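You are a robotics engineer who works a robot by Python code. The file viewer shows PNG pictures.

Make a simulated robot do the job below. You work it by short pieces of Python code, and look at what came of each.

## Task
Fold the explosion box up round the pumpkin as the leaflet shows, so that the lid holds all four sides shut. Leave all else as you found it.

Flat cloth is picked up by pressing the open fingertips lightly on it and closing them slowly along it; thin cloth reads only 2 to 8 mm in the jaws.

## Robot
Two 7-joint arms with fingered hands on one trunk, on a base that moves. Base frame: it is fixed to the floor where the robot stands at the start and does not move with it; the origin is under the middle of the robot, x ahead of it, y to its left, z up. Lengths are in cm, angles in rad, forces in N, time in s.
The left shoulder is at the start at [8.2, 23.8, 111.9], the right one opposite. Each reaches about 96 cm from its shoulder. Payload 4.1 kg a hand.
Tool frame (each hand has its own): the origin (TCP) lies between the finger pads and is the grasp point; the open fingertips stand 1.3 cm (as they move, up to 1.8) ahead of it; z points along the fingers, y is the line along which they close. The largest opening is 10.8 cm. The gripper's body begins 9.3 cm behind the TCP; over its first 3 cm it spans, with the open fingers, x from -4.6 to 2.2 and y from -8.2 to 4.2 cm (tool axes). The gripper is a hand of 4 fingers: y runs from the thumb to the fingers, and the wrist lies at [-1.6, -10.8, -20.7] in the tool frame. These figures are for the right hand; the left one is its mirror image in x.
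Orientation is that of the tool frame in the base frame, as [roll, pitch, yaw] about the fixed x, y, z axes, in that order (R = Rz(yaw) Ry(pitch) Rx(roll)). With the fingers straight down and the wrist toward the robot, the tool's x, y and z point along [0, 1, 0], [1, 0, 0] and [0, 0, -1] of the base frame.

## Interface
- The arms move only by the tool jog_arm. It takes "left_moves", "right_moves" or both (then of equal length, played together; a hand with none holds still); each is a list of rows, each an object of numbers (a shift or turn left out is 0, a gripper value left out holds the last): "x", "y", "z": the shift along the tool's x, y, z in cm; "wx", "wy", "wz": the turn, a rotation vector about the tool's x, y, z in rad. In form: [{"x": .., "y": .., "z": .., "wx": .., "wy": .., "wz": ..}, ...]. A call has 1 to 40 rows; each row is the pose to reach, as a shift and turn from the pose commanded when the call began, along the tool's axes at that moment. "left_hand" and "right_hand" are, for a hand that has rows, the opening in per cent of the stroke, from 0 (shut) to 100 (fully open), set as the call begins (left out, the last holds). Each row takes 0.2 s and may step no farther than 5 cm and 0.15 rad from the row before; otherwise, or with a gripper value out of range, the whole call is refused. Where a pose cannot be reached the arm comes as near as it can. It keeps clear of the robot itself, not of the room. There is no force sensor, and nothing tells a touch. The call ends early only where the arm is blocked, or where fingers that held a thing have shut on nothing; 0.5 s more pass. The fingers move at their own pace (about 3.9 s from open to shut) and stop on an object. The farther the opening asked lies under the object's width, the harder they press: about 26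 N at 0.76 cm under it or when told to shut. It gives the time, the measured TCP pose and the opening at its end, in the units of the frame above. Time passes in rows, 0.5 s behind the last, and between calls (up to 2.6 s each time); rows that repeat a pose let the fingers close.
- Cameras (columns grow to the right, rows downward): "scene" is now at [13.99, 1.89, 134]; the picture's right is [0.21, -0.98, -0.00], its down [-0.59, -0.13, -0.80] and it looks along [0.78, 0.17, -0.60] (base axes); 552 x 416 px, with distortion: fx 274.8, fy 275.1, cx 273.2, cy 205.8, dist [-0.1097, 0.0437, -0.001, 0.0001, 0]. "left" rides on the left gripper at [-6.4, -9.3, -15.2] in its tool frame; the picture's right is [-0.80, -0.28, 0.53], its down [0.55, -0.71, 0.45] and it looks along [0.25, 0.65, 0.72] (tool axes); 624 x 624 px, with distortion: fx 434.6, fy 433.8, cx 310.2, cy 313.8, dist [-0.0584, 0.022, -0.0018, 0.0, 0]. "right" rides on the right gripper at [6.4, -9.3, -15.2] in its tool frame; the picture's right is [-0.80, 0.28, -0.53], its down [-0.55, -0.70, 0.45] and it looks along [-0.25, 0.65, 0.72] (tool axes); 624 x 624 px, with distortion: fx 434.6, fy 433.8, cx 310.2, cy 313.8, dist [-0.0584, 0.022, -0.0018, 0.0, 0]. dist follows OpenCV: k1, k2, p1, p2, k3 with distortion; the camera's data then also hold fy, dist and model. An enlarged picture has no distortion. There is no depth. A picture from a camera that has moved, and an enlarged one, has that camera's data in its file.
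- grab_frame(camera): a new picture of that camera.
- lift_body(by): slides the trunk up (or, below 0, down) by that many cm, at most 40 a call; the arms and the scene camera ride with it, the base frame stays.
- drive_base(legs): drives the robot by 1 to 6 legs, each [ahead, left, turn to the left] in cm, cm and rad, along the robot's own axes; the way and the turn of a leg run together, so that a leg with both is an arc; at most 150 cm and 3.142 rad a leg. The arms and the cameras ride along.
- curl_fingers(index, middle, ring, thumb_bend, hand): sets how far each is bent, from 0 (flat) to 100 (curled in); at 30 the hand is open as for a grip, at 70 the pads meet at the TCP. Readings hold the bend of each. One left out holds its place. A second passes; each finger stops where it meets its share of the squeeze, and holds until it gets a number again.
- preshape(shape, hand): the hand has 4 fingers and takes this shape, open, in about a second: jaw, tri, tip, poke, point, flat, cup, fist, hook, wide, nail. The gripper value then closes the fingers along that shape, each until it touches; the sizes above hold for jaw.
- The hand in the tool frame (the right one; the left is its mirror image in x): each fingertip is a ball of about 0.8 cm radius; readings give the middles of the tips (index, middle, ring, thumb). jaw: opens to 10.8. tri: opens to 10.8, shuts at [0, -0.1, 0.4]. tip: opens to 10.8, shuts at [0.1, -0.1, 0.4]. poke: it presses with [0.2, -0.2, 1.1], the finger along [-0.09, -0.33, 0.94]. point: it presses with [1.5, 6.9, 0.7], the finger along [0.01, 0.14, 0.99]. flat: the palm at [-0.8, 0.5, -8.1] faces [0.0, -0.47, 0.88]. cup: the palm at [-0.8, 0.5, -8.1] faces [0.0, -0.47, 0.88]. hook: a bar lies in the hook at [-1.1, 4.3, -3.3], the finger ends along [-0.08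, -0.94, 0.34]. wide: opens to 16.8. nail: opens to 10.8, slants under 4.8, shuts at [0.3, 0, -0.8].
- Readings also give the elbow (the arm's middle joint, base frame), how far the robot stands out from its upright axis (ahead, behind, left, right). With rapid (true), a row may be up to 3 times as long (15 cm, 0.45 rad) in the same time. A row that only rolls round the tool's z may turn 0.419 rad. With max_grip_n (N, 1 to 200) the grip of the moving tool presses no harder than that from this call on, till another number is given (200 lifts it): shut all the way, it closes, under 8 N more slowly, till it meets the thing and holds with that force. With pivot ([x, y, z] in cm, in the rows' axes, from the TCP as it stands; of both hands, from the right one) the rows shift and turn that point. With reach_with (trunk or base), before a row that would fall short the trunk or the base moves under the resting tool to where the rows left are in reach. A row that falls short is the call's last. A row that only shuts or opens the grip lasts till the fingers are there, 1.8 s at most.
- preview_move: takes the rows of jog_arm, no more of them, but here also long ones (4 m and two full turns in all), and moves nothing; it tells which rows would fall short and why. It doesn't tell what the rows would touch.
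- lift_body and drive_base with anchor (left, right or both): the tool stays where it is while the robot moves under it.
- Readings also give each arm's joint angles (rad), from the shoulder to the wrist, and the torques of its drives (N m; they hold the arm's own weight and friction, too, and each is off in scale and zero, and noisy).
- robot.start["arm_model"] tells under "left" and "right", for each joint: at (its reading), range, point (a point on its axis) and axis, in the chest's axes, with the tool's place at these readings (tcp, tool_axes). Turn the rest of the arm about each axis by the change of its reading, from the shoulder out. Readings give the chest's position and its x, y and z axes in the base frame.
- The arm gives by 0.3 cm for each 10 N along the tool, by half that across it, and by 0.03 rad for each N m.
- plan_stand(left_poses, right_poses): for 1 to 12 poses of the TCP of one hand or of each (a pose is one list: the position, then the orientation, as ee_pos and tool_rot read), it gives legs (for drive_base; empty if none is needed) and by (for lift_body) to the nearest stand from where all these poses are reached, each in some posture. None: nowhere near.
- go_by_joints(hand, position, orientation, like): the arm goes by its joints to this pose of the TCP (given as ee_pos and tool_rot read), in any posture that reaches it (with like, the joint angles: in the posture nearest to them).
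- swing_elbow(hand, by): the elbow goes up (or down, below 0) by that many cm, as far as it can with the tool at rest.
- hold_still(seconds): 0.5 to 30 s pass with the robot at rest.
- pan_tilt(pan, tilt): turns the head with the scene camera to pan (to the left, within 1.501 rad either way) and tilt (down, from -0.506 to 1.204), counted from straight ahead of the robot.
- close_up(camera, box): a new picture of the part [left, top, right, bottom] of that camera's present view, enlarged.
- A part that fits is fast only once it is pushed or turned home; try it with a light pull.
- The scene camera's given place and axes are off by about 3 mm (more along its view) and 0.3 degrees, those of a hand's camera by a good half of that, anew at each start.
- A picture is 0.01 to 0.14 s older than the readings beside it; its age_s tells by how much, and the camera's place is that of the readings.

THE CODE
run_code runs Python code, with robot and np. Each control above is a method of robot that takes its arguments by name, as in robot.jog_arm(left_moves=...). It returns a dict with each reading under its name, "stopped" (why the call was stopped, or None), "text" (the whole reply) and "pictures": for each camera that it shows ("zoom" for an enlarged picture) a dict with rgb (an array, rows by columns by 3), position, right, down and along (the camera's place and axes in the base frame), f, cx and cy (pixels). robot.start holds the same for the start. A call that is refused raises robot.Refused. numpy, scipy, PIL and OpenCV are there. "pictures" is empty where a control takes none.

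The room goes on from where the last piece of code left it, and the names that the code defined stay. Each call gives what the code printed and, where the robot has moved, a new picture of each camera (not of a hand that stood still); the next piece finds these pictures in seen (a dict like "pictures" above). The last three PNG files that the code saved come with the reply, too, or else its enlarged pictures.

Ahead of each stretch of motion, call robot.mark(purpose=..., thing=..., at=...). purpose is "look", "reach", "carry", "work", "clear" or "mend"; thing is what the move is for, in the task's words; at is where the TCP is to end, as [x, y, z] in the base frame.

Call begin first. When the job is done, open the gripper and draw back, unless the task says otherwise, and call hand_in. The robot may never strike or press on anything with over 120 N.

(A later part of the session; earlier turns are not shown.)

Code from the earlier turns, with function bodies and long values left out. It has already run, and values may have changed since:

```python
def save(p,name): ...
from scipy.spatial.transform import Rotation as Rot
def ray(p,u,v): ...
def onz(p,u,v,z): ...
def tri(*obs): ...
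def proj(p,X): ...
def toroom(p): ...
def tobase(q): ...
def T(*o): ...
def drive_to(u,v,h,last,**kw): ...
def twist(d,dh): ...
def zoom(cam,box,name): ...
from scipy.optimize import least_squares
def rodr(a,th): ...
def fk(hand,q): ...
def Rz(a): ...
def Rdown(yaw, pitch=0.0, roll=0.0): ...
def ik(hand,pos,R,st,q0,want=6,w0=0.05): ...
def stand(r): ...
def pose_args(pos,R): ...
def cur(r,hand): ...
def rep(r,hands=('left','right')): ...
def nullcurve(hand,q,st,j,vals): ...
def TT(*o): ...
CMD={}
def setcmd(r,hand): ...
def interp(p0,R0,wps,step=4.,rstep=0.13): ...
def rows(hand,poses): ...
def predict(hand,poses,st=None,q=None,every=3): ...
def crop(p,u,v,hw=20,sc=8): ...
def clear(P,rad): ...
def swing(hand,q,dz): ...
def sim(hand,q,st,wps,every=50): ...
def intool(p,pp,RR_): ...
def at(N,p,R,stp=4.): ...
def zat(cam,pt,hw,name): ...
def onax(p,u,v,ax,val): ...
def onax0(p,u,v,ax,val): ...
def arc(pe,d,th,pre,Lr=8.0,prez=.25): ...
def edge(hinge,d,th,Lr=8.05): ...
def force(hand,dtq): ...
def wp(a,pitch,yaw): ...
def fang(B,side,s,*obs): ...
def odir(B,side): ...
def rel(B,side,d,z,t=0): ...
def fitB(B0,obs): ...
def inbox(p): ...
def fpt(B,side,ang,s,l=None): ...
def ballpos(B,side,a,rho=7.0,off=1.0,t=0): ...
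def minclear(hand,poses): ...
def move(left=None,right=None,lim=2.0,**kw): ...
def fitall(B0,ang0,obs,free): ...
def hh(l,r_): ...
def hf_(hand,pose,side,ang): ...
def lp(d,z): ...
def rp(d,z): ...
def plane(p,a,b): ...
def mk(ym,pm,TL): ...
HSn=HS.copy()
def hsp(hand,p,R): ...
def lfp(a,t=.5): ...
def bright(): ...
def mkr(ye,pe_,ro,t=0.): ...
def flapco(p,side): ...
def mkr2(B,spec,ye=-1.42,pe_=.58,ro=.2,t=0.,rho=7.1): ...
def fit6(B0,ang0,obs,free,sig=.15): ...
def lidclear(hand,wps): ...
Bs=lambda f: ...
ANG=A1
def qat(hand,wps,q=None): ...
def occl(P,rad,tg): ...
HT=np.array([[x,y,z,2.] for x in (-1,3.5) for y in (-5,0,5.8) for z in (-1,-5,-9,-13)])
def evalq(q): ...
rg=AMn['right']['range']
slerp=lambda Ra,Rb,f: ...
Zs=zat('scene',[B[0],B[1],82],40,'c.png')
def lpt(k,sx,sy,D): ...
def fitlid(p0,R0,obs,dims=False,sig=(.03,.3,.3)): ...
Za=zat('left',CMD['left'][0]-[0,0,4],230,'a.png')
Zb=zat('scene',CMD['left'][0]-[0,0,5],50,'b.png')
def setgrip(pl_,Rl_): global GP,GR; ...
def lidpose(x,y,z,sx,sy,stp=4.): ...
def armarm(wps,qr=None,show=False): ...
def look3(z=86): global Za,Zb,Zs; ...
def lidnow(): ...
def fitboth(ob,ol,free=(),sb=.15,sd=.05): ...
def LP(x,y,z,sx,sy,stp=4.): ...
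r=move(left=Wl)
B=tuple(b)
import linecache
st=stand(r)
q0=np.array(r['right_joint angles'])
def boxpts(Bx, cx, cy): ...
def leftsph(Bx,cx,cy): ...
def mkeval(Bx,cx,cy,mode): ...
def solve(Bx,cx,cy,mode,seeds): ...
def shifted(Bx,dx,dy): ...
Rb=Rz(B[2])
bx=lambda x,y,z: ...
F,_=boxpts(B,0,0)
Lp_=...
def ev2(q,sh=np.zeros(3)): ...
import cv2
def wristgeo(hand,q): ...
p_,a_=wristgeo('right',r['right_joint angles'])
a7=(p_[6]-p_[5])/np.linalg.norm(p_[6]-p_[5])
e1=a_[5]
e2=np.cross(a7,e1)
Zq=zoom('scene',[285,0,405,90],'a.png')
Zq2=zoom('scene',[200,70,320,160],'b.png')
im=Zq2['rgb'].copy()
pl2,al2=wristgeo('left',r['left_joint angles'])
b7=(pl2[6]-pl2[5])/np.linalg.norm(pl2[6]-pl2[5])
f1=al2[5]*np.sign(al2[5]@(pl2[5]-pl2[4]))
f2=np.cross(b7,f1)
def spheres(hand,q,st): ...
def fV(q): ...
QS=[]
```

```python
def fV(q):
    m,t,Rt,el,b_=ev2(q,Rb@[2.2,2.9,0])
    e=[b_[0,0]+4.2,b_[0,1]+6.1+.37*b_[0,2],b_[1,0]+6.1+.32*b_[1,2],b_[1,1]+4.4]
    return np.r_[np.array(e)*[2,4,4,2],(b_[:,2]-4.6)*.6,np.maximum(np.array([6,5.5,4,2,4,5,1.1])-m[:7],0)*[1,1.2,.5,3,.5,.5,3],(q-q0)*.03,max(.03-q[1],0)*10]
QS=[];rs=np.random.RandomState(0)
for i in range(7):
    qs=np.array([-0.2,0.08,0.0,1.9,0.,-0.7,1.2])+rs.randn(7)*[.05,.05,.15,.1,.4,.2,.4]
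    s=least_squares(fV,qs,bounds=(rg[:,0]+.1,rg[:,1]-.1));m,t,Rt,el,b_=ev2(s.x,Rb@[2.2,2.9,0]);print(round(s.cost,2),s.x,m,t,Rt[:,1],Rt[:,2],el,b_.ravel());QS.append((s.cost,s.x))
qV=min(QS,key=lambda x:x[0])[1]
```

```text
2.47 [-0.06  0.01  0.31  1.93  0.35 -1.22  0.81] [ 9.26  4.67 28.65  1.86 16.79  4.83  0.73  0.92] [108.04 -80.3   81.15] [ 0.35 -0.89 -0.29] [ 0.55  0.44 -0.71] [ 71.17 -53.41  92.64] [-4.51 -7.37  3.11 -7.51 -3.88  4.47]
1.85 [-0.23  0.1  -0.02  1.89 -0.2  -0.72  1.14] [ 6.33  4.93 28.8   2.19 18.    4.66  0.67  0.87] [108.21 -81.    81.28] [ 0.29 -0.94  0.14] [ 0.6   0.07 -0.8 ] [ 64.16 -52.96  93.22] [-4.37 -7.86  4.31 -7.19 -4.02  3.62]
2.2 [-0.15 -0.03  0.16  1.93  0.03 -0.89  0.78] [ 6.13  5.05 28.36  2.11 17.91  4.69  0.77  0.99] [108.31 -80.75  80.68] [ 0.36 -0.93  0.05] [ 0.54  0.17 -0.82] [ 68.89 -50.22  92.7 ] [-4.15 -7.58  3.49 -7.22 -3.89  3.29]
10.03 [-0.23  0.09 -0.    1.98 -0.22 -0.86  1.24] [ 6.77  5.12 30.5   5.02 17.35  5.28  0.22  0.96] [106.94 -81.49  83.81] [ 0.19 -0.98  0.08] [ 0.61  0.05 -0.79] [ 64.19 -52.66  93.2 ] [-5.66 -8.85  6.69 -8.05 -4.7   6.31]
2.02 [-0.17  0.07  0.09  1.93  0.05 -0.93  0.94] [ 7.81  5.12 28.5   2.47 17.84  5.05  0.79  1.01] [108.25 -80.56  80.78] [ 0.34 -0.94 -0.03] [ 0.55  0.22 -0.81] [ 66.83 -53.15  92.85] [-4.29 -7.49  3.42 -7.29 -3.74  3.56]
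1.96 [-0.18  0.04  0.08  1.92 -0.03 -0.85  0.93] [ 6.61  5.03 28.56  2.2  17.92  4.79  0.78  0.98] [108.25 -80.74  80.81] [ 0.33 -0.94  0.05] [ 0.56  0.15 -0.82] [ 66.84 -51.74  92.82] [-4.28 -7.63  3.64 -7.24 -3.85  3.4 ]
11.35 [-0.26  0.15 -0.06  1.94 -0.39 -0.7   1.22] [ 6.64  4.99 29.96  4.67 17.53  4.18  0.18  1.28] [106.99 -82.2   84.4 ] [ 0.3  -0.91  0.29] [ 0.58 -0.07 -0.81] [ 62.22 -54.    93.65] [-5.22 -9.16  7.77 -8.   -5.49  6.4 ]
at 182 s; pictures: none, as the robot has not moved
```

```python
qV=QS[4][1];mV,tV,RV,_,_=ev2(qV)
tPre=tV+Rb@[-1.6,-1.6,1.6]
qPre=qat('right',[(tPre,RV)],qV);print(qPre,ev2(qPre)[0])
def ikq(p,R_,qs,want=(6,6.5)):
    def f(q):
        m,t,Rt,el,_=ev2(q);return np.r_[(t-p)*5,Rot.from_matrix(R_@Rt.T).as_rotvec()*200,np.maximum(np.array(want)-m[:2],0),(q-qs)*.3]
    return least_squares(f,qs).x
qPre=ikq(tPre,RV,qPre);print(qPre,ev2(qPre)[0],ev2(qPre)[3])
P,ra,t,Rt,_=spheres('left',r['left_joint angles'],st);H=HT.copy();H[:,1]=np.clip(H[:,1],-4,4);PLn,rLn=np.r_[P[1:],t+H[:,:3]@Rt.T],np.r_[ra[1:],H[:,3]]
def ev3(q):
    P,rad,t,Rt,el=spheres('right',q,st);Hh=t+HSn[:,:3]@Rt.T;rh=HSn[:,3];A=np.r_[P,Hh];ra=np.r_[rad,rh];cl=clear(A,ra).min(axis=1)
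    dB=(np.linalg.norm(A[:,None]-FL[None],axis=2)-ra[:,None]).min();dA=(np.linalg.norm(A[1:,None]-PLn[None],axis=2)-ra[1:,None]-rLn[None]).min()
    return np.r_[cl,dA,dB],t,el
FL=np.r_[F[::2],Lp_[::5]]
fs=np.linspace(0,1,8)[1:]
def fP(qv):
    qs=[q0+(qv-q0)*f for f in fs]+[qv+(qPre-qv)*f for f in fs[:-1]]
    return np.r_[np.concatenate([np.maximum(np.array([5,5,4,3,5,4,3.2])-ev3(q)[0],0) for q in qs]),(qv-(q0+qPre)/2)*1.0]
s=least_squares(fP,(q0+qPre)/2+[0,-.15,.25,0,0,0,0]);qv=s.x;print(qv)
for q in [q0+(qv-q0)*f for f in fs]+[qv+(qPre-qv)*f for f in fs]: print(*ev3(q))
```

```text
[-0.19  0.11  0.11  1.99  0.11 -0.98  0.94] [10.    3.13 30.5   4.07 16.79  9.37  3.15  2.26]
[-0.19  0.11  0.11  1.99  0.1  -0.98  0.94] [ 9.92  3.29 30.38  4.07 16.78  9.23  3.05  2.14] [ 65.26 -54.14  93.1 ]
[ 0.1  -0.1   0.43  2.07 -0.74 -1.61  1.34]
[ 9.61  4.94 13.99 17.5   8.3   3.98 14.82] [122.99 -90.65 106.  ] [ 91.37 -68.72 102.5 ]
[ 7.75  5.36 17.36 15.06  7.76  3.87 13.98] [119.31 -91.42 102.84] [ 89.38 -66.28 100.06]
[ 6.19  5.92 21.34 12.96  7.43  4.25 11.72] [114.97 -92.03  99.9 ] [ 87.26 -63.67  97.96]
[ 5.17  6.82 25.06 11.22  7.4   3.96 10.36] [109.98 -92.4   97.26] [ 85.03 -60.92  96.22]
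[ 4.98  8.39 28.76  9.85  7.75  5.25  9.99] [104.39 -92.44  94.99] [ 82.76 -58.04  94.85]
[ 5.36  9.08 32.11  8.87  8.55  7.81 12.14] [ 98.29 -92.05  93.21] [ 80.49 -55.07  93.87]
[ 5.8   6.17 35.4   8.27  9.84 10.11 15.37] [ 91.8  -91.16  92.03] [ 78.26 -52.02  93.27]
[ 6.64  7.7  35.54  7.99  8.91 10.3  13.25] [ 94.53 -91.41  90.76] [ 76.47 -52.42  92.99]
[ 7.53  6.9  34.73  7.79  8.72  9.99 11.02] [ 97.19 -91.03  89.42] [ 74.65 -52.79  92.79]
[ 8.45  6.17 34.21  7.67  9.23  9.15  8.73] [ 99.68 -90.07  88.02] [ 72.81 -53.12  92.67]
[ 9.07  5.57 33.98  7.64 10.39  8.85  6.53] [101.91 -88.56  86.59] [ 70.94 -53.42  92.64]
[ 9.6   4.98 33.81  6.89 12.11  8.81  4.58] [103.8  -86.59  85.15] [ 69.05 -53.69  92.7 ]
[ 9.86  4.39 31.86  5.45 14.28  9.37  3.03] [105.3  -84.24  83.73] [ 67.16 -53.93  92.86]
[ 9.92  3.29 30.38  4.07 16.78 10.48  2.14] [106.38 -81.62  82.38] [ 65.26 -54.14  93.1 ]
at 182 s; pictures: none, as the robot has not moved
```

```python
tPre=tV+Rb@[-.9,-1.2,.9]
qPre=qat('right',[(tPre,RV)],qV+[.02,-.04,.03,0,0,0,-.05]);print(qPre,*ev3(qPre))
def fP(qv):
    qs=[q0+(qv-q0)*f for f in fs]+[qv+(qPre-qv)*f for f in fs[:-1]];t=ev3(qv)[1]
    return np.r_[np.concatenate([np.maximum(np.array([5,5,4,3,5,4,2.8])-ev3(q)[0],0) for q in qs]),(qv-(q0+qPre)/2)*1.0,(t-[107,-89,90])*.12]
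s=least_squares(fP,qv);qv=s.x;print(qv)
for q in [q0+(qv-q0)*f for f in fs]+[qv+(qPre-qv)*f for f in fs]: print(*ev3(q))
print(cur(r,'right')[0]-spheres('right',q0,st)[2])
```

```text
[-0.17  0.06  0.13  1.97  0.1  -0.97  0.89] [ 8.95  3.92 29.71  3.37 16.96  9.84  1.76] [107.05 -81.44  81.68] [ 66.71 -52.98  92.86]
[ 0.29  0.02  0.54  1.84 -0.26 -1.7   1.1 ]
[10.25  4.9  13.35 18.37  8.22  4.36 15.13] [123.84 -90.48 106.38] [ 91.99 -69.48 103.37]
[ 8.95  5.04 15.82 16.62  7.52  3.77 14.38] [121.33 -91.14 103.35] [ 90.7  -67.9  101.62]
[ 7.72  5.38 18.62 15.01  6.92  4.   12.01] [118.44 -91.71 100.26] [ 89.34 -66.23 100.01]
[ 6.62  5.72 21.22 13.56  6.47  3.87 10.12] [115.17 -92.15  97.15] [ 87.91 -64.48  98.56]
[ 5.73  6.24 23.87 12.26  6.2   4.    8.73] [111.5  -92.42  94.04] [ 86.42 -62.66  97.26]
[ 5.14  6.87 26.73 11.13  6.16  4.86  8.45] [107.43 -92.45  90.99] [ 84.89 -60.77  96.13]
[ 4.96  7.3  29.81  8.85  6.39  6.77  8.53] [102.98 -92.22  88.07] [ 83.34 -58.81  95.17]
[ 6.23  6.55 29.99  8.07  6.52  7.24  7.5 ] [103.64 -91.95  87.07] [ 81.02 -58.17  94.38]
[ 7.59  5.93 30.3   7.29  7.15  7.03  6.36] [104.37 -91.24  86.08] [ 78.67 -57.46  93.74]
[ 8.48  5.28 30.77  6.46  8.27  6.5   5.11] [105.09 -90.07  85.1 ] [ 76.29 -56.68  93.26]
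[ 8.92  4.97 31.42  5.61  9.86  6.23  3.85] [105.77 -88.48  84.15] [ 73.9  -55.84  92.92]
[ 9.29  4.66 30.94  4.79 11.87  6.76  2.98] [106.36 -86.47  83.24] [ 71.5  -54.94  92.74]
[ 9.3   4.93 30.21  4.03 14.26  8.07  2.22] [106.79 -84.11  82.4 ] [ 69.1  -53.99  92.72]
[ 8.95  3.92 29.71  3.37 16.96  9.84  1.76] [107.05 -81.44  81.68] [ 66.71 -52.98  92.86]
[ 0.26 -0.1  -0.74]
at 182 s; pictures: none, as the robot has not moved
```

```python
robot.mark(purpose='reach',thing='near right corner of the box, to back it against the lid',at=tobase(tPre).tolist())
_,_,tv,Rv,_=spheres('right',qv,st)
r=robot.go_by_joints(hand='right',like=[float(x) for x in qv],**pose_args(tv,Rv));rep(r,['right']);CMD['right']=(tv,Rv)
if not r['stopped'] and abs(np.array(r['right_joint angles'])-qv).max()<.08:
    r=robot.go_by_joints(hand='right',like=[float(x) for x in qPre],**pose_args(tPre,RV));rep(r);CMD['right']=(tPre,RV)
    print('err',cur(r,'right')[0]-tPre,cur(r,'left')[0]-CMD['left'][0])
def look3(z=84):
    global Za,Zb,Zs
    c=[B[0],B[1],z];Za=zat('left',c,215,'a.png');Zb=zat('right',c,230,'b.png');Zs=zat('scene',c,45,'c.png');bright()
look3()
```

```text
stopped None t 184.6 stand [ 74.46 -27.23  -0.41 130.94]
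right [102.95 -92.22  88.17] y [-0.31 -0.89 -0.34] z [ 0.4   0.2  -0.89] w 3.21 nail [65.0, 93.0, 95.0, 30.0] 
  elbow [ 83.25 -58.78  95.04] q [ 0.29  0.02  0.54  1.86 -0.25 -1.71  1.1 ] clear [ 5.08  7.14 30.02 10.13  9.86]
  tips [[0.11, 2.37, -0.71], [-0.88, -0.41, -5.13], [-2.78, -0.81, -5.97], [-0.13, -2.45, -0.9]] 
  tips room [[102.03, -94.52, 88.03], [100.25, -92.52, 92.63], [98.39, -91.56, 92.95], [103.23, -90.17, 89.77]] 
  tq [14.59, 4.93, -1.54, 9.74, -0.85, 0.96, 0.13]
stopped None t 186.1 stand [ 74.32 -27.16  -0.41 130.95]
left [116.41 -76.53  93.84] y [-0.23 -0.97  0.09] z [-0.1  -0.07 -0.99] w 1.34 tri [66.0, 68.0, 100.0, 64.0] 
  elbow [121.01 -31.25 121.41] q [ 1.34  0.07 -1.44  1.22  1.43 -0.63 -0.01] clear [13.38 33.43 10.57 21.28 27.45]
  tips [[-1.01, 1.38, 0.41], [0.95, 1.15, 0.31], [2.73, -0.37, -7.13], [-0.04, -1.66, 0.25]] 
  tips room [[115.07, -77.65, 93.64], [117.03, -77.89, 93.55], [119.86, -76.35, 100.66], [116.73, -74.93, 93.45]] 
  tq [23.0, 2.72, 11.56, 3.39, -1.12, 0.57, -0.03]
right [107.09 -81.44  81.74] y [ 0.33 -0.94 -0.03] z [ 0.54  0.21 -0.81] w 3.21 nail [65.0, 93.0, 95.0, 30.0] 
  elbow [ 66.59 -52.9   92.79] q [-0.17  0.06  0.13  1.98  0.09 -0.98  0.9 ] clear [ 9.09  4.96 34.61  6.8  19.53]
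  tips [[0.11, 2.37, -0.71], [-0.88, -0.41, -5.13], [-2.78, -0.81, -5.97], [-0.13, -2.45, -0.9]] 
  tips room [[107.57, -83.79, 82.32], [103.49, -82.37, 85.4], [101.43, -82.66, 84.98], [105.69, -79.35, 82.46]] 
  tq [5.27, 2.93, 0.6, 10.64, -0.84, 1.57, 0.14]
err [0.05 0.   0.06] [ 0.09 -0.2   0.02]
at 186 s; pictures: scene, right, a.png, b.png, c.png
```

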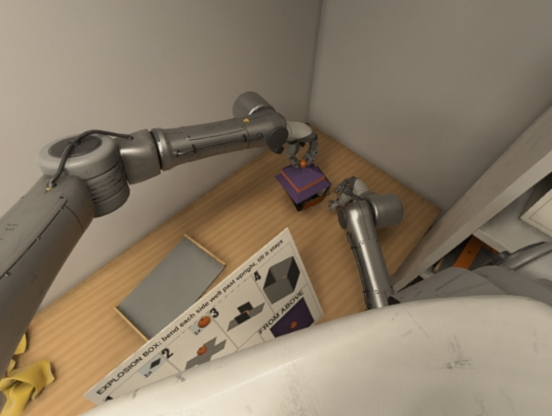

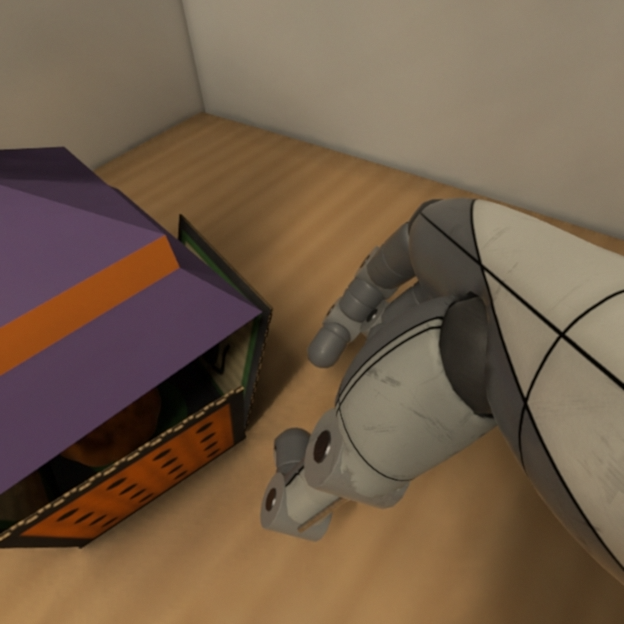

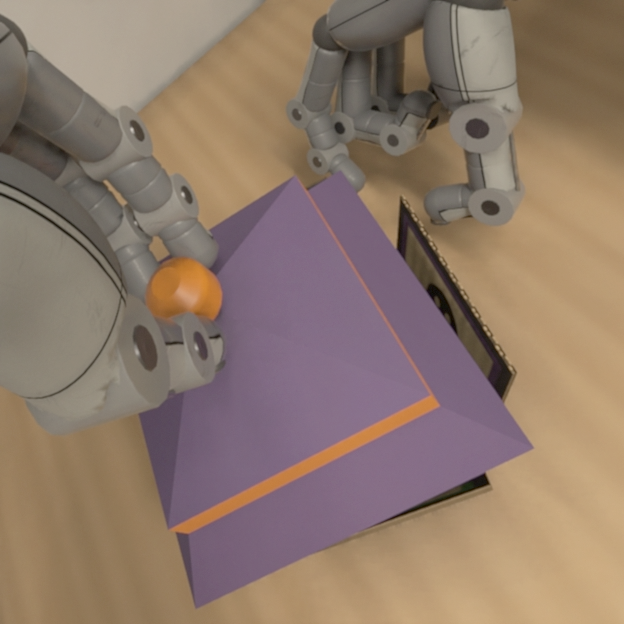

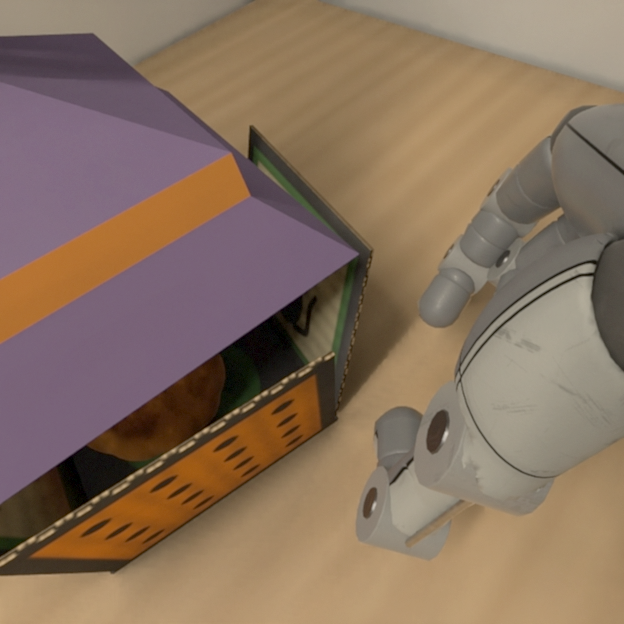

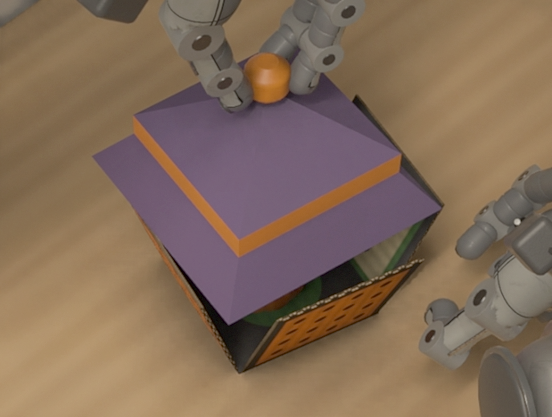

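```python
ol=[(Za,341,171,0,-1,-1),(Za,535,447,0,-1,1),(Za,196,607,0,1,1),(Za,296,176,1,-1,-1),(Za,434,394,1,-1,1),(Za,169,528,1,1,1),(Za,184,293,2,0,0),
(Zb,359,253,0,-1,-1),(Zb,231,152,1,-1,-1),(Zb,93,33,1,1,-1),(Zb,166,90,0,1,-1),
(Zs,93,157,0,1,1),(Zs,229,324,0,-1,1),(Zs,443,207,0,-1,-1),(Zs,133,115,1,1,1),(Zs,239,240,1,-1,1),(Zs,401,154,1,-1,-1),(Zs,267,78,2,0,0)]
ob=[(Za,402,197,'near',1,8),(Za,516,372,'near',-1,8),(Za,491,487,'left',1,8),(Zb,251,125,'right',1,8),(Zb,372,251,'right',-1,8),(Zb,333,354,'near',1,8),(Zb,114,573,'left',1,0),(Zs,279,319,'near',-1,8),(Zs,424,260,'near',1,8),(Zs,357,94,'right',1,8),(Zs,241,374,'left',1,0),(Zs,378,314,'near',1,0)]
pr,Rr,b=fitboth(ob,ol,('near','right','left'),sb=1)
B=tuple(b);Rb=Rz(B[2]);c0=np.array([B[0],B[1],78.])
print('index',inbox(T((Zb,441,304),(Zs,470,246))[0]),'thumb',inbox(T((Zb,400,432),(Zs,440,311),(Za,441,205))[0]))
p,R_=cur(r,'right');print([inbox(p+R_@np.array(x)) for x in r['right_fingertips']])
```

```text
lid in box [ 0.94  0.63 86.16] slopes [-0.042, -0.047] yaw 0.08 
B [114.848, -76.902, -0.301] {'near': 72.6, 'right': 70.1, 'left': 69.8} dim [6.22 4.6  3.51 7.49] off [ 0.12 -0.02 -0.21 -0.09  0.1   0.13 -0.03 -0.07 -0.07] 
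res [-0.02 -0.06 -0.03 -0.01  0.04  0.02  0.01 -0.02 -0.06  0.02  0.05  0.06
  0.02  0.06 -0.03  0.01 -0.01  0.03 -0.02 -0.01  0.04 -0.   -0.03 -0.07
  0.02 -0.01 -0.03  0.05  0.02  0.02  0.03  0.01  0.05  0.01  0.05 -0.05
  0.   -0.1  -0.03  0.01  0.02 -0.01 -0.01 -0.01 -0.01 -0.    0.   -0.
  0.03 -0.01 -0.04  0.08  0.01 -0.05  0.02  0.03 -0.05 -0.02 -0.06  0.02]
index [-4.68 -8.87  3.91] thumb [-7.81 -4.84  4.47]
[array([-4.91, -8.74,  4.32]), array([-9.23, -8.59,  7.4 ]), array([-11.11,  -9.47,   6.98]), array([-8.02, -5.05,  4.46])]
at 186 s; pictures: none, as the robot has not moved
```

```python
pn=robot.grab_frame(camera='left')['pictures']['left']
for nm,u,v in (('NR',341,171),('NL',535,447),('FL',196,607),('near r',402,197),('near l',516,372),('left n',491,487)):
    d=Za['along']+Za['right']*(u-Za['cx'])/Za['f']+Za['down']*(v-Za['cy'])/Za['f'];print(nm,proj(pn,Za['position']+d*30)[0])
print(list(seen))
pl_,Rl_,_=fitlid(*lidnow(),[o for o in ol if o[0] is Za]);print((Rz(-B[2])@Rl_)[2],inbox(pl_),(Rz(-B[2])@lidnow()[1])[2],inbox(lidnow()[0]))
```

```text
NR [434.18 313.66]
NL [566.59 505.43]
FL [330.2  617.15]
near r [477.1  332.07]
near l [554.66 454.08]
left n [535.99 533.38]
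['scene', 'right', 'left']
lid [116.06 -76.64  85.88] rpy [-0.038, 0.039, -0.222] dim [6.24 4.63 3.48 7.5 ] off [-0.  0. -0.] res [ 0.01 -0.02 -0.03 -0.01 -0.01  0.03  0.05 -0.02 -0.06 -0.    0.03  0.03
  0.02 -0.  ]
[-0.04 -0.04  1.  ] [1.08 0.61 7.88] [-0.08 -0.09  0.99] [0.81 0.14 8.35]
at 186 s; pictures: none, as the robot has not moved
```

```python
def regrip(pr,Rr):
    global GP,GR
    ph,Rh=CMD['left'];GP=Rh.T@(np.array([B[0],B[1],0])+Rz(B[2])@pr-ph);GR=Rh.T@Rz(B[2])@Rr
regrip(pr,Rr)
ANG.update(near=72.6,right=69.8,left=69.8)
a_=lidpose(.9,1.15,86.35,-.07,-.07);b_=lidpose(.8,1.2,86.3,-.13,-.13)
Wl=[(a_[0],slerp(CMD['left'][1],a_[1],.7)),((a_[0]+b_[0])/2,slerp(a_[1],b_[1],.5)),b_]
dR=Rb@(np.array([-3.75,-7.05,4.15])-[-4.75,-8.8,4.15]);tC=tPre+dR
robot.mark(purpose='mend',thing='lid, hooked again with the box backed',at=tobase(b_[0]).tolist())
r=move(left=Wl,right=[(tC,RV,.7)],left_hand=0,max_grip_n=200)
look3()
```

```text
left min clear [13.95 35.15  7.2  20.25 28.02]
right min clear [ 7.22  5.56 33.01  6.33 19.99]
left cmd [117.2  -75.37  93.85] err [ 0.14 -0.11 -0.06] [-0.0, -0.001, 0.003]
right cmd [108.51 -80.06  81.68] err [-0.04 -0.02  0.07] [0.005, 0.001, 0.004]
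stopped None t 187.9 stand [ 74.33 -27.16  -0.41 130.99]
left [117.34 -75.48  93.79] y [-0.29 -0.94  0.17] z [-0.21 -0.11 -0.97] w 1.24 tri [65.0, 71.0, 100.0, 64.0] 
  elbow [121.36 -30.25 119.62] q [ 1.27  0.09 -1.31  1.14  1.67 -0.69 -0.36] clear [14.76 37.13  7.45 20.61 28.72]
  tips [[-1.09, 1.41, 0.38], [1.08, 0.8, 0.11], [2.73, -0.37, -7.13], [0.01, -1.47, 0.23]] 
  tips room [[115.83, -76.5, 93.84], [118.09, -76.59, 93.64], [121.5, -75.23, 100.2], [117.73, -74.12, 93.32]] 
  tq [23.82, 2.85, 11.42, 4.05, -0.75, 0.46, -0.08]
right [108.47 -80.09  81.75] y [ 0.34 -0.94 -0.03] z [ 0.54  0.22 -0.81] w 3.21 nail [65.0, 93.0, 95.0, 30.0] 
  elbow [ 65.96 -54.14  93.19] q [-0.17  0.11  0.04  1.96  0.04 -0.96  1.01] clear [ 8.21  5.32 33.25  6.65 20.81]
  tips [[0.11, 2.37, -0.71], [-0.88, -0.41, -5.13], [-2.78, -0.81, -5.97], [-0.13, -2.45, -0.9]] 
  tips room [[108.98, -82.45, 82.31], [104.87, -81.08, 85.39], [102.82, -81.38, 84.97], [107.05, -78.02, 82.48]] 
  tq [6.29, 2.94, 0.64, 11.75, -0.92, 1.55, 0.06]
at 188 s; pictures: scene, right, left, a.png, b.png, c.png
```

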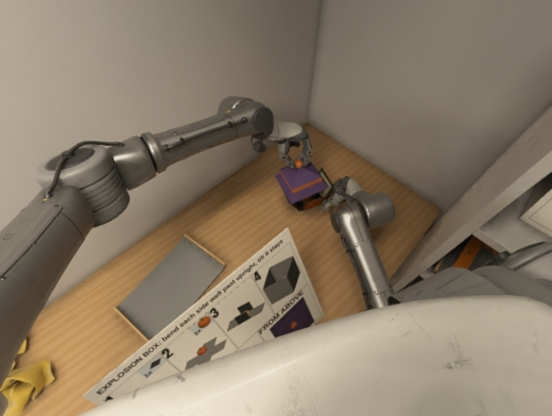

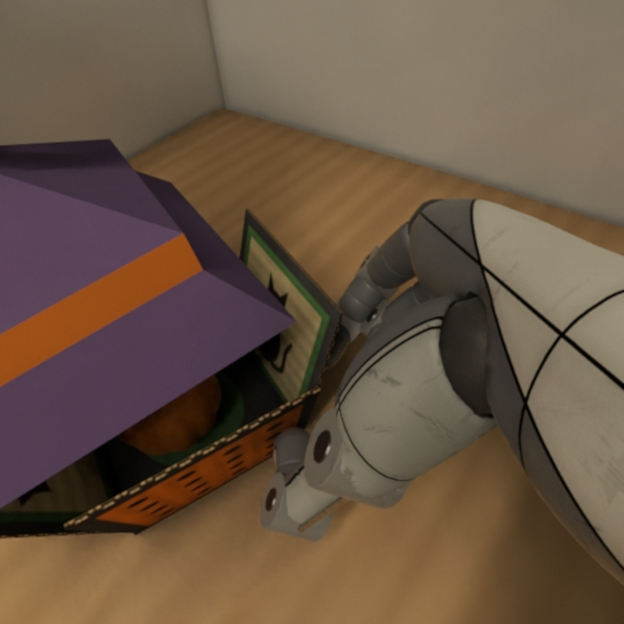

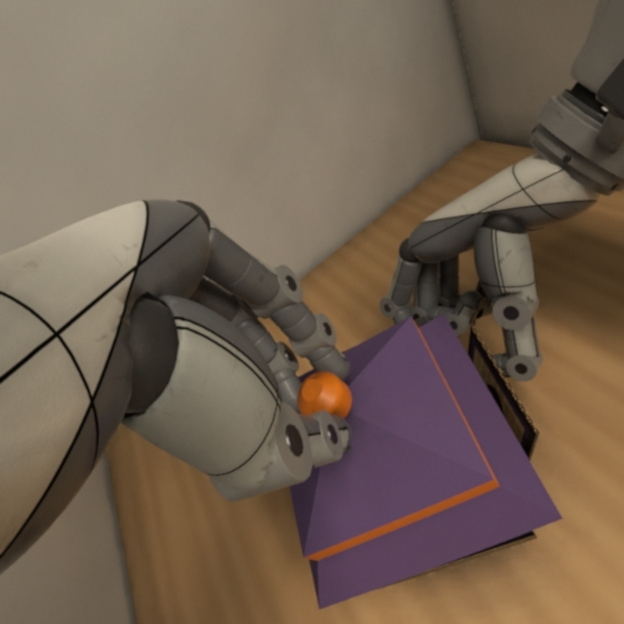

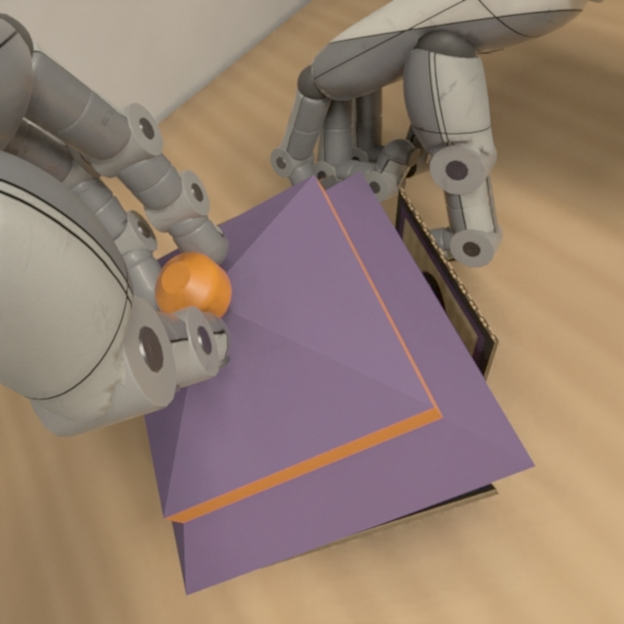

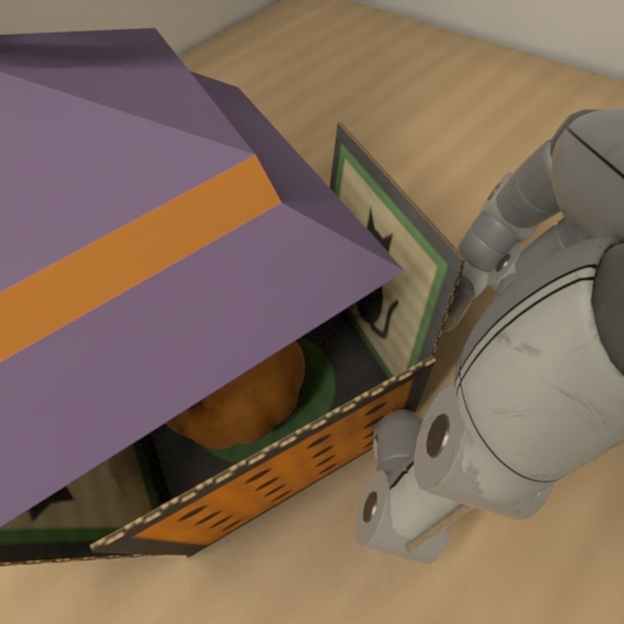

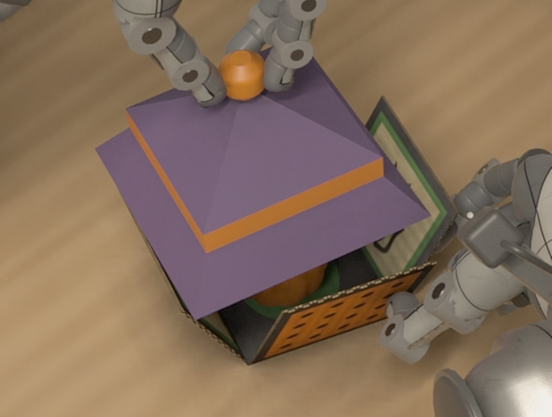

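```python
ol=[(Za,360,172,0,-1,-1),(Za,535,465,0,-1,1),(Za,187,596,0,1,1),(Za,314,176,1,-1,-1),(Za,435,406,1,-1,1),(Za,164,517,1,1,1),(Za,193,288,2,0,0),
(Zb,403,268,0,-1,-1),(Zb,254,154,1,-1,-1),(Zb,156,28,1,1,-1),(Zb,239,87,0,1,-1),
(Zs,95,149,0,1,1),(Zs,195,319,0,-1,1),(Zs,431,214,0,-1,-1),(Zs,126,108,1,1,1),(Zs,204,235,1,-1,1),(Zs,383,157,1,-1,-1),(Zs,242,75,2,0,0)]
ob=[(Za,401,189,'near',1,8),(Za,497,341,'near',-1,8),(Za,497,492,'left',1,8),(Zb,339,122,'right',1,8),(Zb,464,259,'right',-1,8),(Zb,434,358,'near',1,8),(Zb,91,547,'near',-1,8),(Zb,189,557,'left',1,0),(Zs,282,311,'near',-1,8),(Zs,435,263,'near',1,8),(Zs,383,95,'right',1,8),(Zs,249,365,'left',1,0),(Zs,184,312,'left',1,8)]
pr,Rr,b=fitboth(ob,ol,('near','right','left'),sb=1)
X6,A6=fit6(b,ANG,ob,['near','right','left'])
Zk=zat('left',cur(r,'left')[0],70,'a.png');Zk2=zat('scene',cur(r,'left')[0],18,'b.png')
```

```text
lid in box [ 1.01  2.06 86.31] slopes [-0.103, -0.135] yaw 0.022 
B [114.203, -77.62, -0.388] {'near': 73.3, 'right': 71.9, 'left': 59.4} dim [6.22 4.59 3.52 7.49] off [ 0.02  0.01 -0.06 -0.03 -0.01  0.03 -0.01 -0.03 -0.15] 
res [ 0.   -0.03  0.   -0.   -0.01 -0.04 -0.   -0.02 -0.02  0.02  0.03  0.04
 -0.    0.06  0.01  0.02  0.02 -0.   -0.    0.01 -0.04 -0.01 -0.02 -0.04
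  0.02 -0.01  0.02  0.05 -0.01  0.04  0.   -0.01 -0.01  0.01  0.05 -0.05
 -0.03 -0.04  0.01  0.04  0.02 -0.03  0.01 -0.01  0.    0.01 -0.02 -0.01
 -0.05  0.03  0.07 -0.05  0.01  0.06  0.04 -0.06 -0.01  0.04 -0.04  0.02
 -0.06 -0.04]
B [114.203, -77.584, -0.387] tilt deg (about far axis, about left axis) [ 0.28 -0.09] {'near': 73.3, 'right': 72.0, 'left': 59.3} off [ 0.06  0.01 -0.07 -0.02 -0.02  0.02 -0.04  0.   -0.08] res [-0.05 -0.03  0.01  0.04  0.03 -0.03  0.01  0.    0.01  0.03 -0.01 -0.01
 -0.05  0.03  0.04 -0.05  0.05  0.06  0.07 -0.07 -0.01  0.04 -0.06  0.02
 -0.06 -0.06]
at 188 s; pictures: a.png, b.png
```

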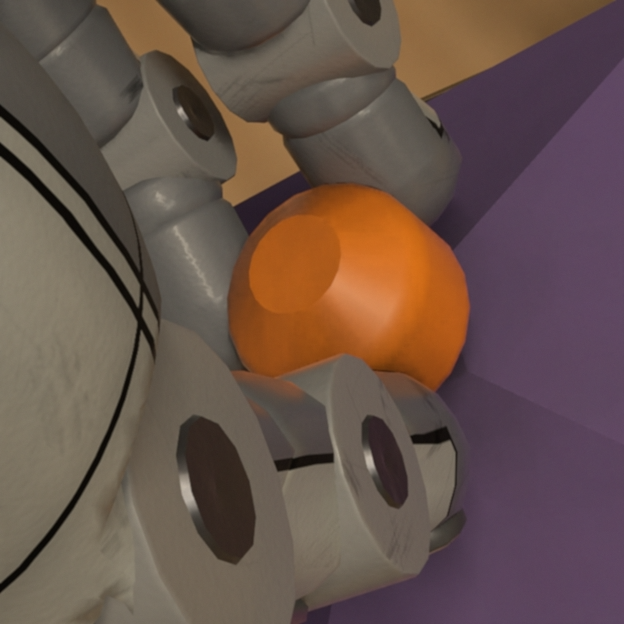

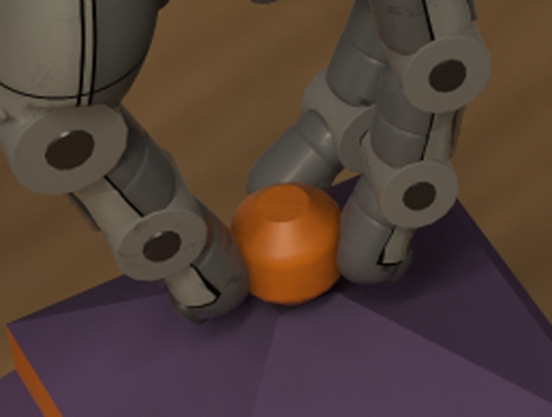

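```python
B=tuple(b);Rb=Rz(B[2]);c0=np.array([B[0],B[1],78.]);regrip(pr,Rr)
Wl=[lidpose(1.0,1.8,86.6,-.103,-.135),lidpose(1.05,1.6,87.0,-.103,-.135),lidpose(1.15,1.6,87.4,-.11,-.135),lidpose(1.3,1.75,87.8,-.12,-.13)]
r=move(left=Wl)
look3()
```

```text
left min clear [14.72 37.37  6.43 20.55 27.99]
left cmd [117.46 -75.88  95.33] err [ 0.21 -0.15 -0.04] [-0.001, -0.003, -0.001]
stopped None t 189.2 stand [ 74.33 -27.18  -0.41 130.99]
left [117.67 -76.03  95.29] y [-0.32 -0.94  0.16] z [-0.23 -0.09 -0.97] w 1.33 tri [65.0, 70.0, 100.0, 64.0] 
  elbow [120.65 -31.12 120.51] q [ 1.3   0.07 -1.26  1.09  1.72 -0.76 -0.42] clear [15.21 37.68  6.71 22.12 27.98]
  tips [[-1.09, 1.41, 0.38], [0.99, 0.9, 0.09], [2.73, -0.37, -7.13], [-0.08, -1.47, 0.32]] 
  tips room [[116.13, -77.01, 95.35], [118.28, -77.22, 95.17], [121.91, -75.97, 101.65], [117.99, -74.66, 94.76]] 
  tq [23.99, 2.47, 11.07, 4.39, -0.7, 0.46, -0.02]
at 189 s; pictures: scene, left, a.png, b.png, c.png
```

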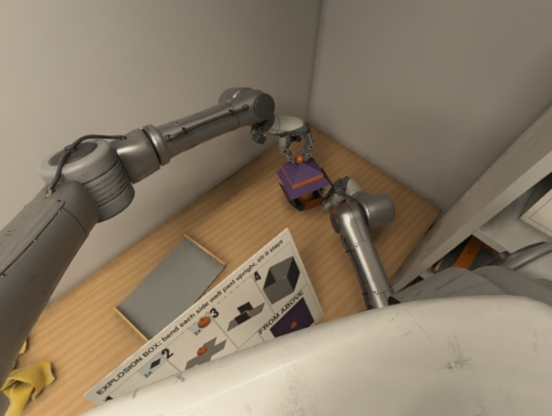

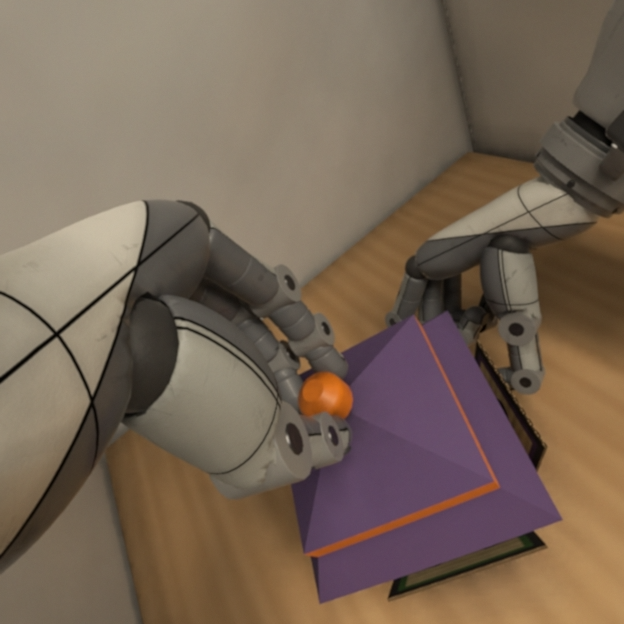

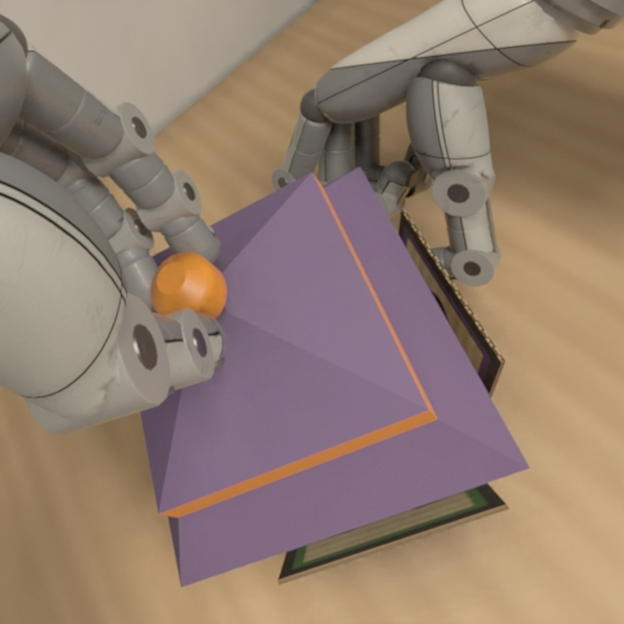

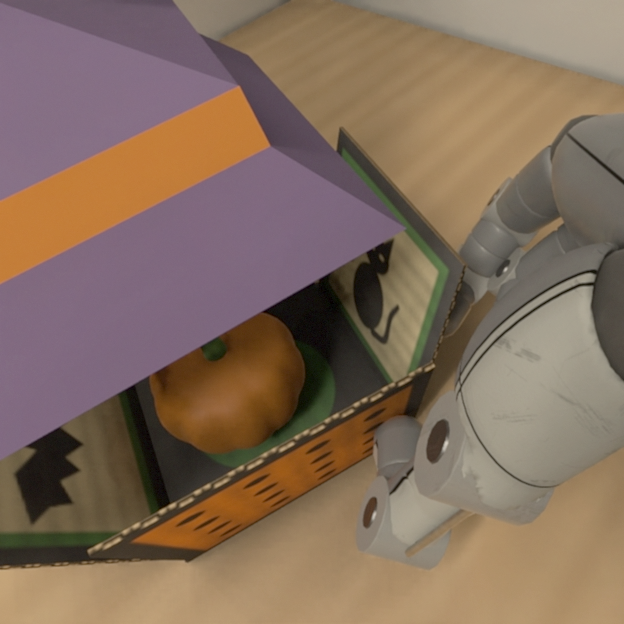

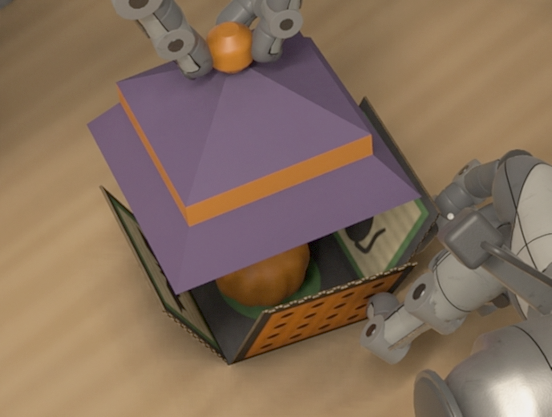

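```python
ol=[(Za,359,166,0,-1,-1),(Za,529,467,0,-1,1),(Za,182,587,0,1,1),(Za,313,172,1,-1,-1),(Za,430,408,1,-1,1),(Za,158,512,1,1,1),(Za,189,289,2,0,0),
(Zb,406,228,0,-1,-1),(Zb,239,86,1,-1,-1),(Zb,250,57,0,1,-1),
(Zs,87,125,0,1,1),(Zs,176,295,0,-1,1),(Zs,421,196,0,-1,-1),(Zs,116,82,1,1,1),(Zs,187,208,1,-1,1),(Zs,372,135,1,-1,-1),(Zs,230,48,2,0,0)]
ob=[(Za,403,210,'near',1,8),(Za,503,360,'near',-1,8),(Za,508,507,'left',1,8),(Za,279,581,'left',-1,8),(Zb,342,127,'right',1,8),(Zb,466,265,'right',-1,8),(Zb,434,364,'near',1,8),(Zb,88,552,'near',-1,8),(Zb,189,562,'left',1,0),(Zs,265,311,'near',-1,8),(Zs,417,264,'near',1,8),(Zs,365,95,'right',1,8),(Zs,231,365,'left',1,0),(Zs,165,310,'left',1,8),(Zs,100,186,'left',-1,8)]
pr,Rr,b=fitboth(ob,ol,('near','right','left'),sb=1)
Zk=zat('right',bx(2,0,4),150,'a.png');im=(255*(Zk['rgb']/255.)**.4).astype(np.uint8).copy();save(im,'a.png')
for a,col in ((73,(255,0,0)),(62,(0,255,255))):
    for s_ in (1,-1):
        for l in np.linspace(.1,6.9,12):
            u,v=proj(Zk,tobase(fpt(b,'far',a,s_,l)))[0];cv2.circle(im,(int(u),int(v)),1,col,-1)
save(im,'b.png')
im=Zs['rgb'].copy()
for a,col in ((73,(255,0,0)),(62,(0,255,255))):
    for s_ in (1,-1):
        for l in list(np.linspace(.1,6.9,12))+[8]:
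            u,v=proj(Zs,tobase(fpt(b,'far',a,s_,l)))[0];cv2.circle(im,(int(u),int(v)),1,col,-1)
save(im,'c.png')
```

```text
lid in box [ 1.1   1.68 87.69] slopes [-0.129, -0.147] yaw -0.024 
B [114.155, -77.666, -0.394] {'near': 73.2, 'right': 71.7, 'left': 59.3} dim [6.23 4.61 3.55 7.48] off [-0.03 -0.03  0.02  0.01  0.03  0.03  0.03 -0.   -0.14] 
res [ 0.03  0.02  0.03 -0.02 -0.02 -0.03 -0.03 -0.01 -0.02  0.03  0.05  0.05
 -0.    0.04 -0.    0.01  0.01  0.02 -0.03 -0.03  0.   -0.02  0.02 -0.04
  0.05  0.04  0.01  0.04 -0.04 -0.01  0.   -0.01  0.05 -0.05 -0.03 -0.09
 -0.    0.01 -0.01 -0.05 -0.    0.02 -0.02 -0.01 -0.    0.   -0.01 -0.
 -0.01  0.04  0.06 -0.04 -0.06  0.06  0.01 -0.07  0.02  0.06 -0.07  0.01
 -0.06  0.02  0.02 -0.01]
at 189 s; pictures: a.png, b.png, c.png
```

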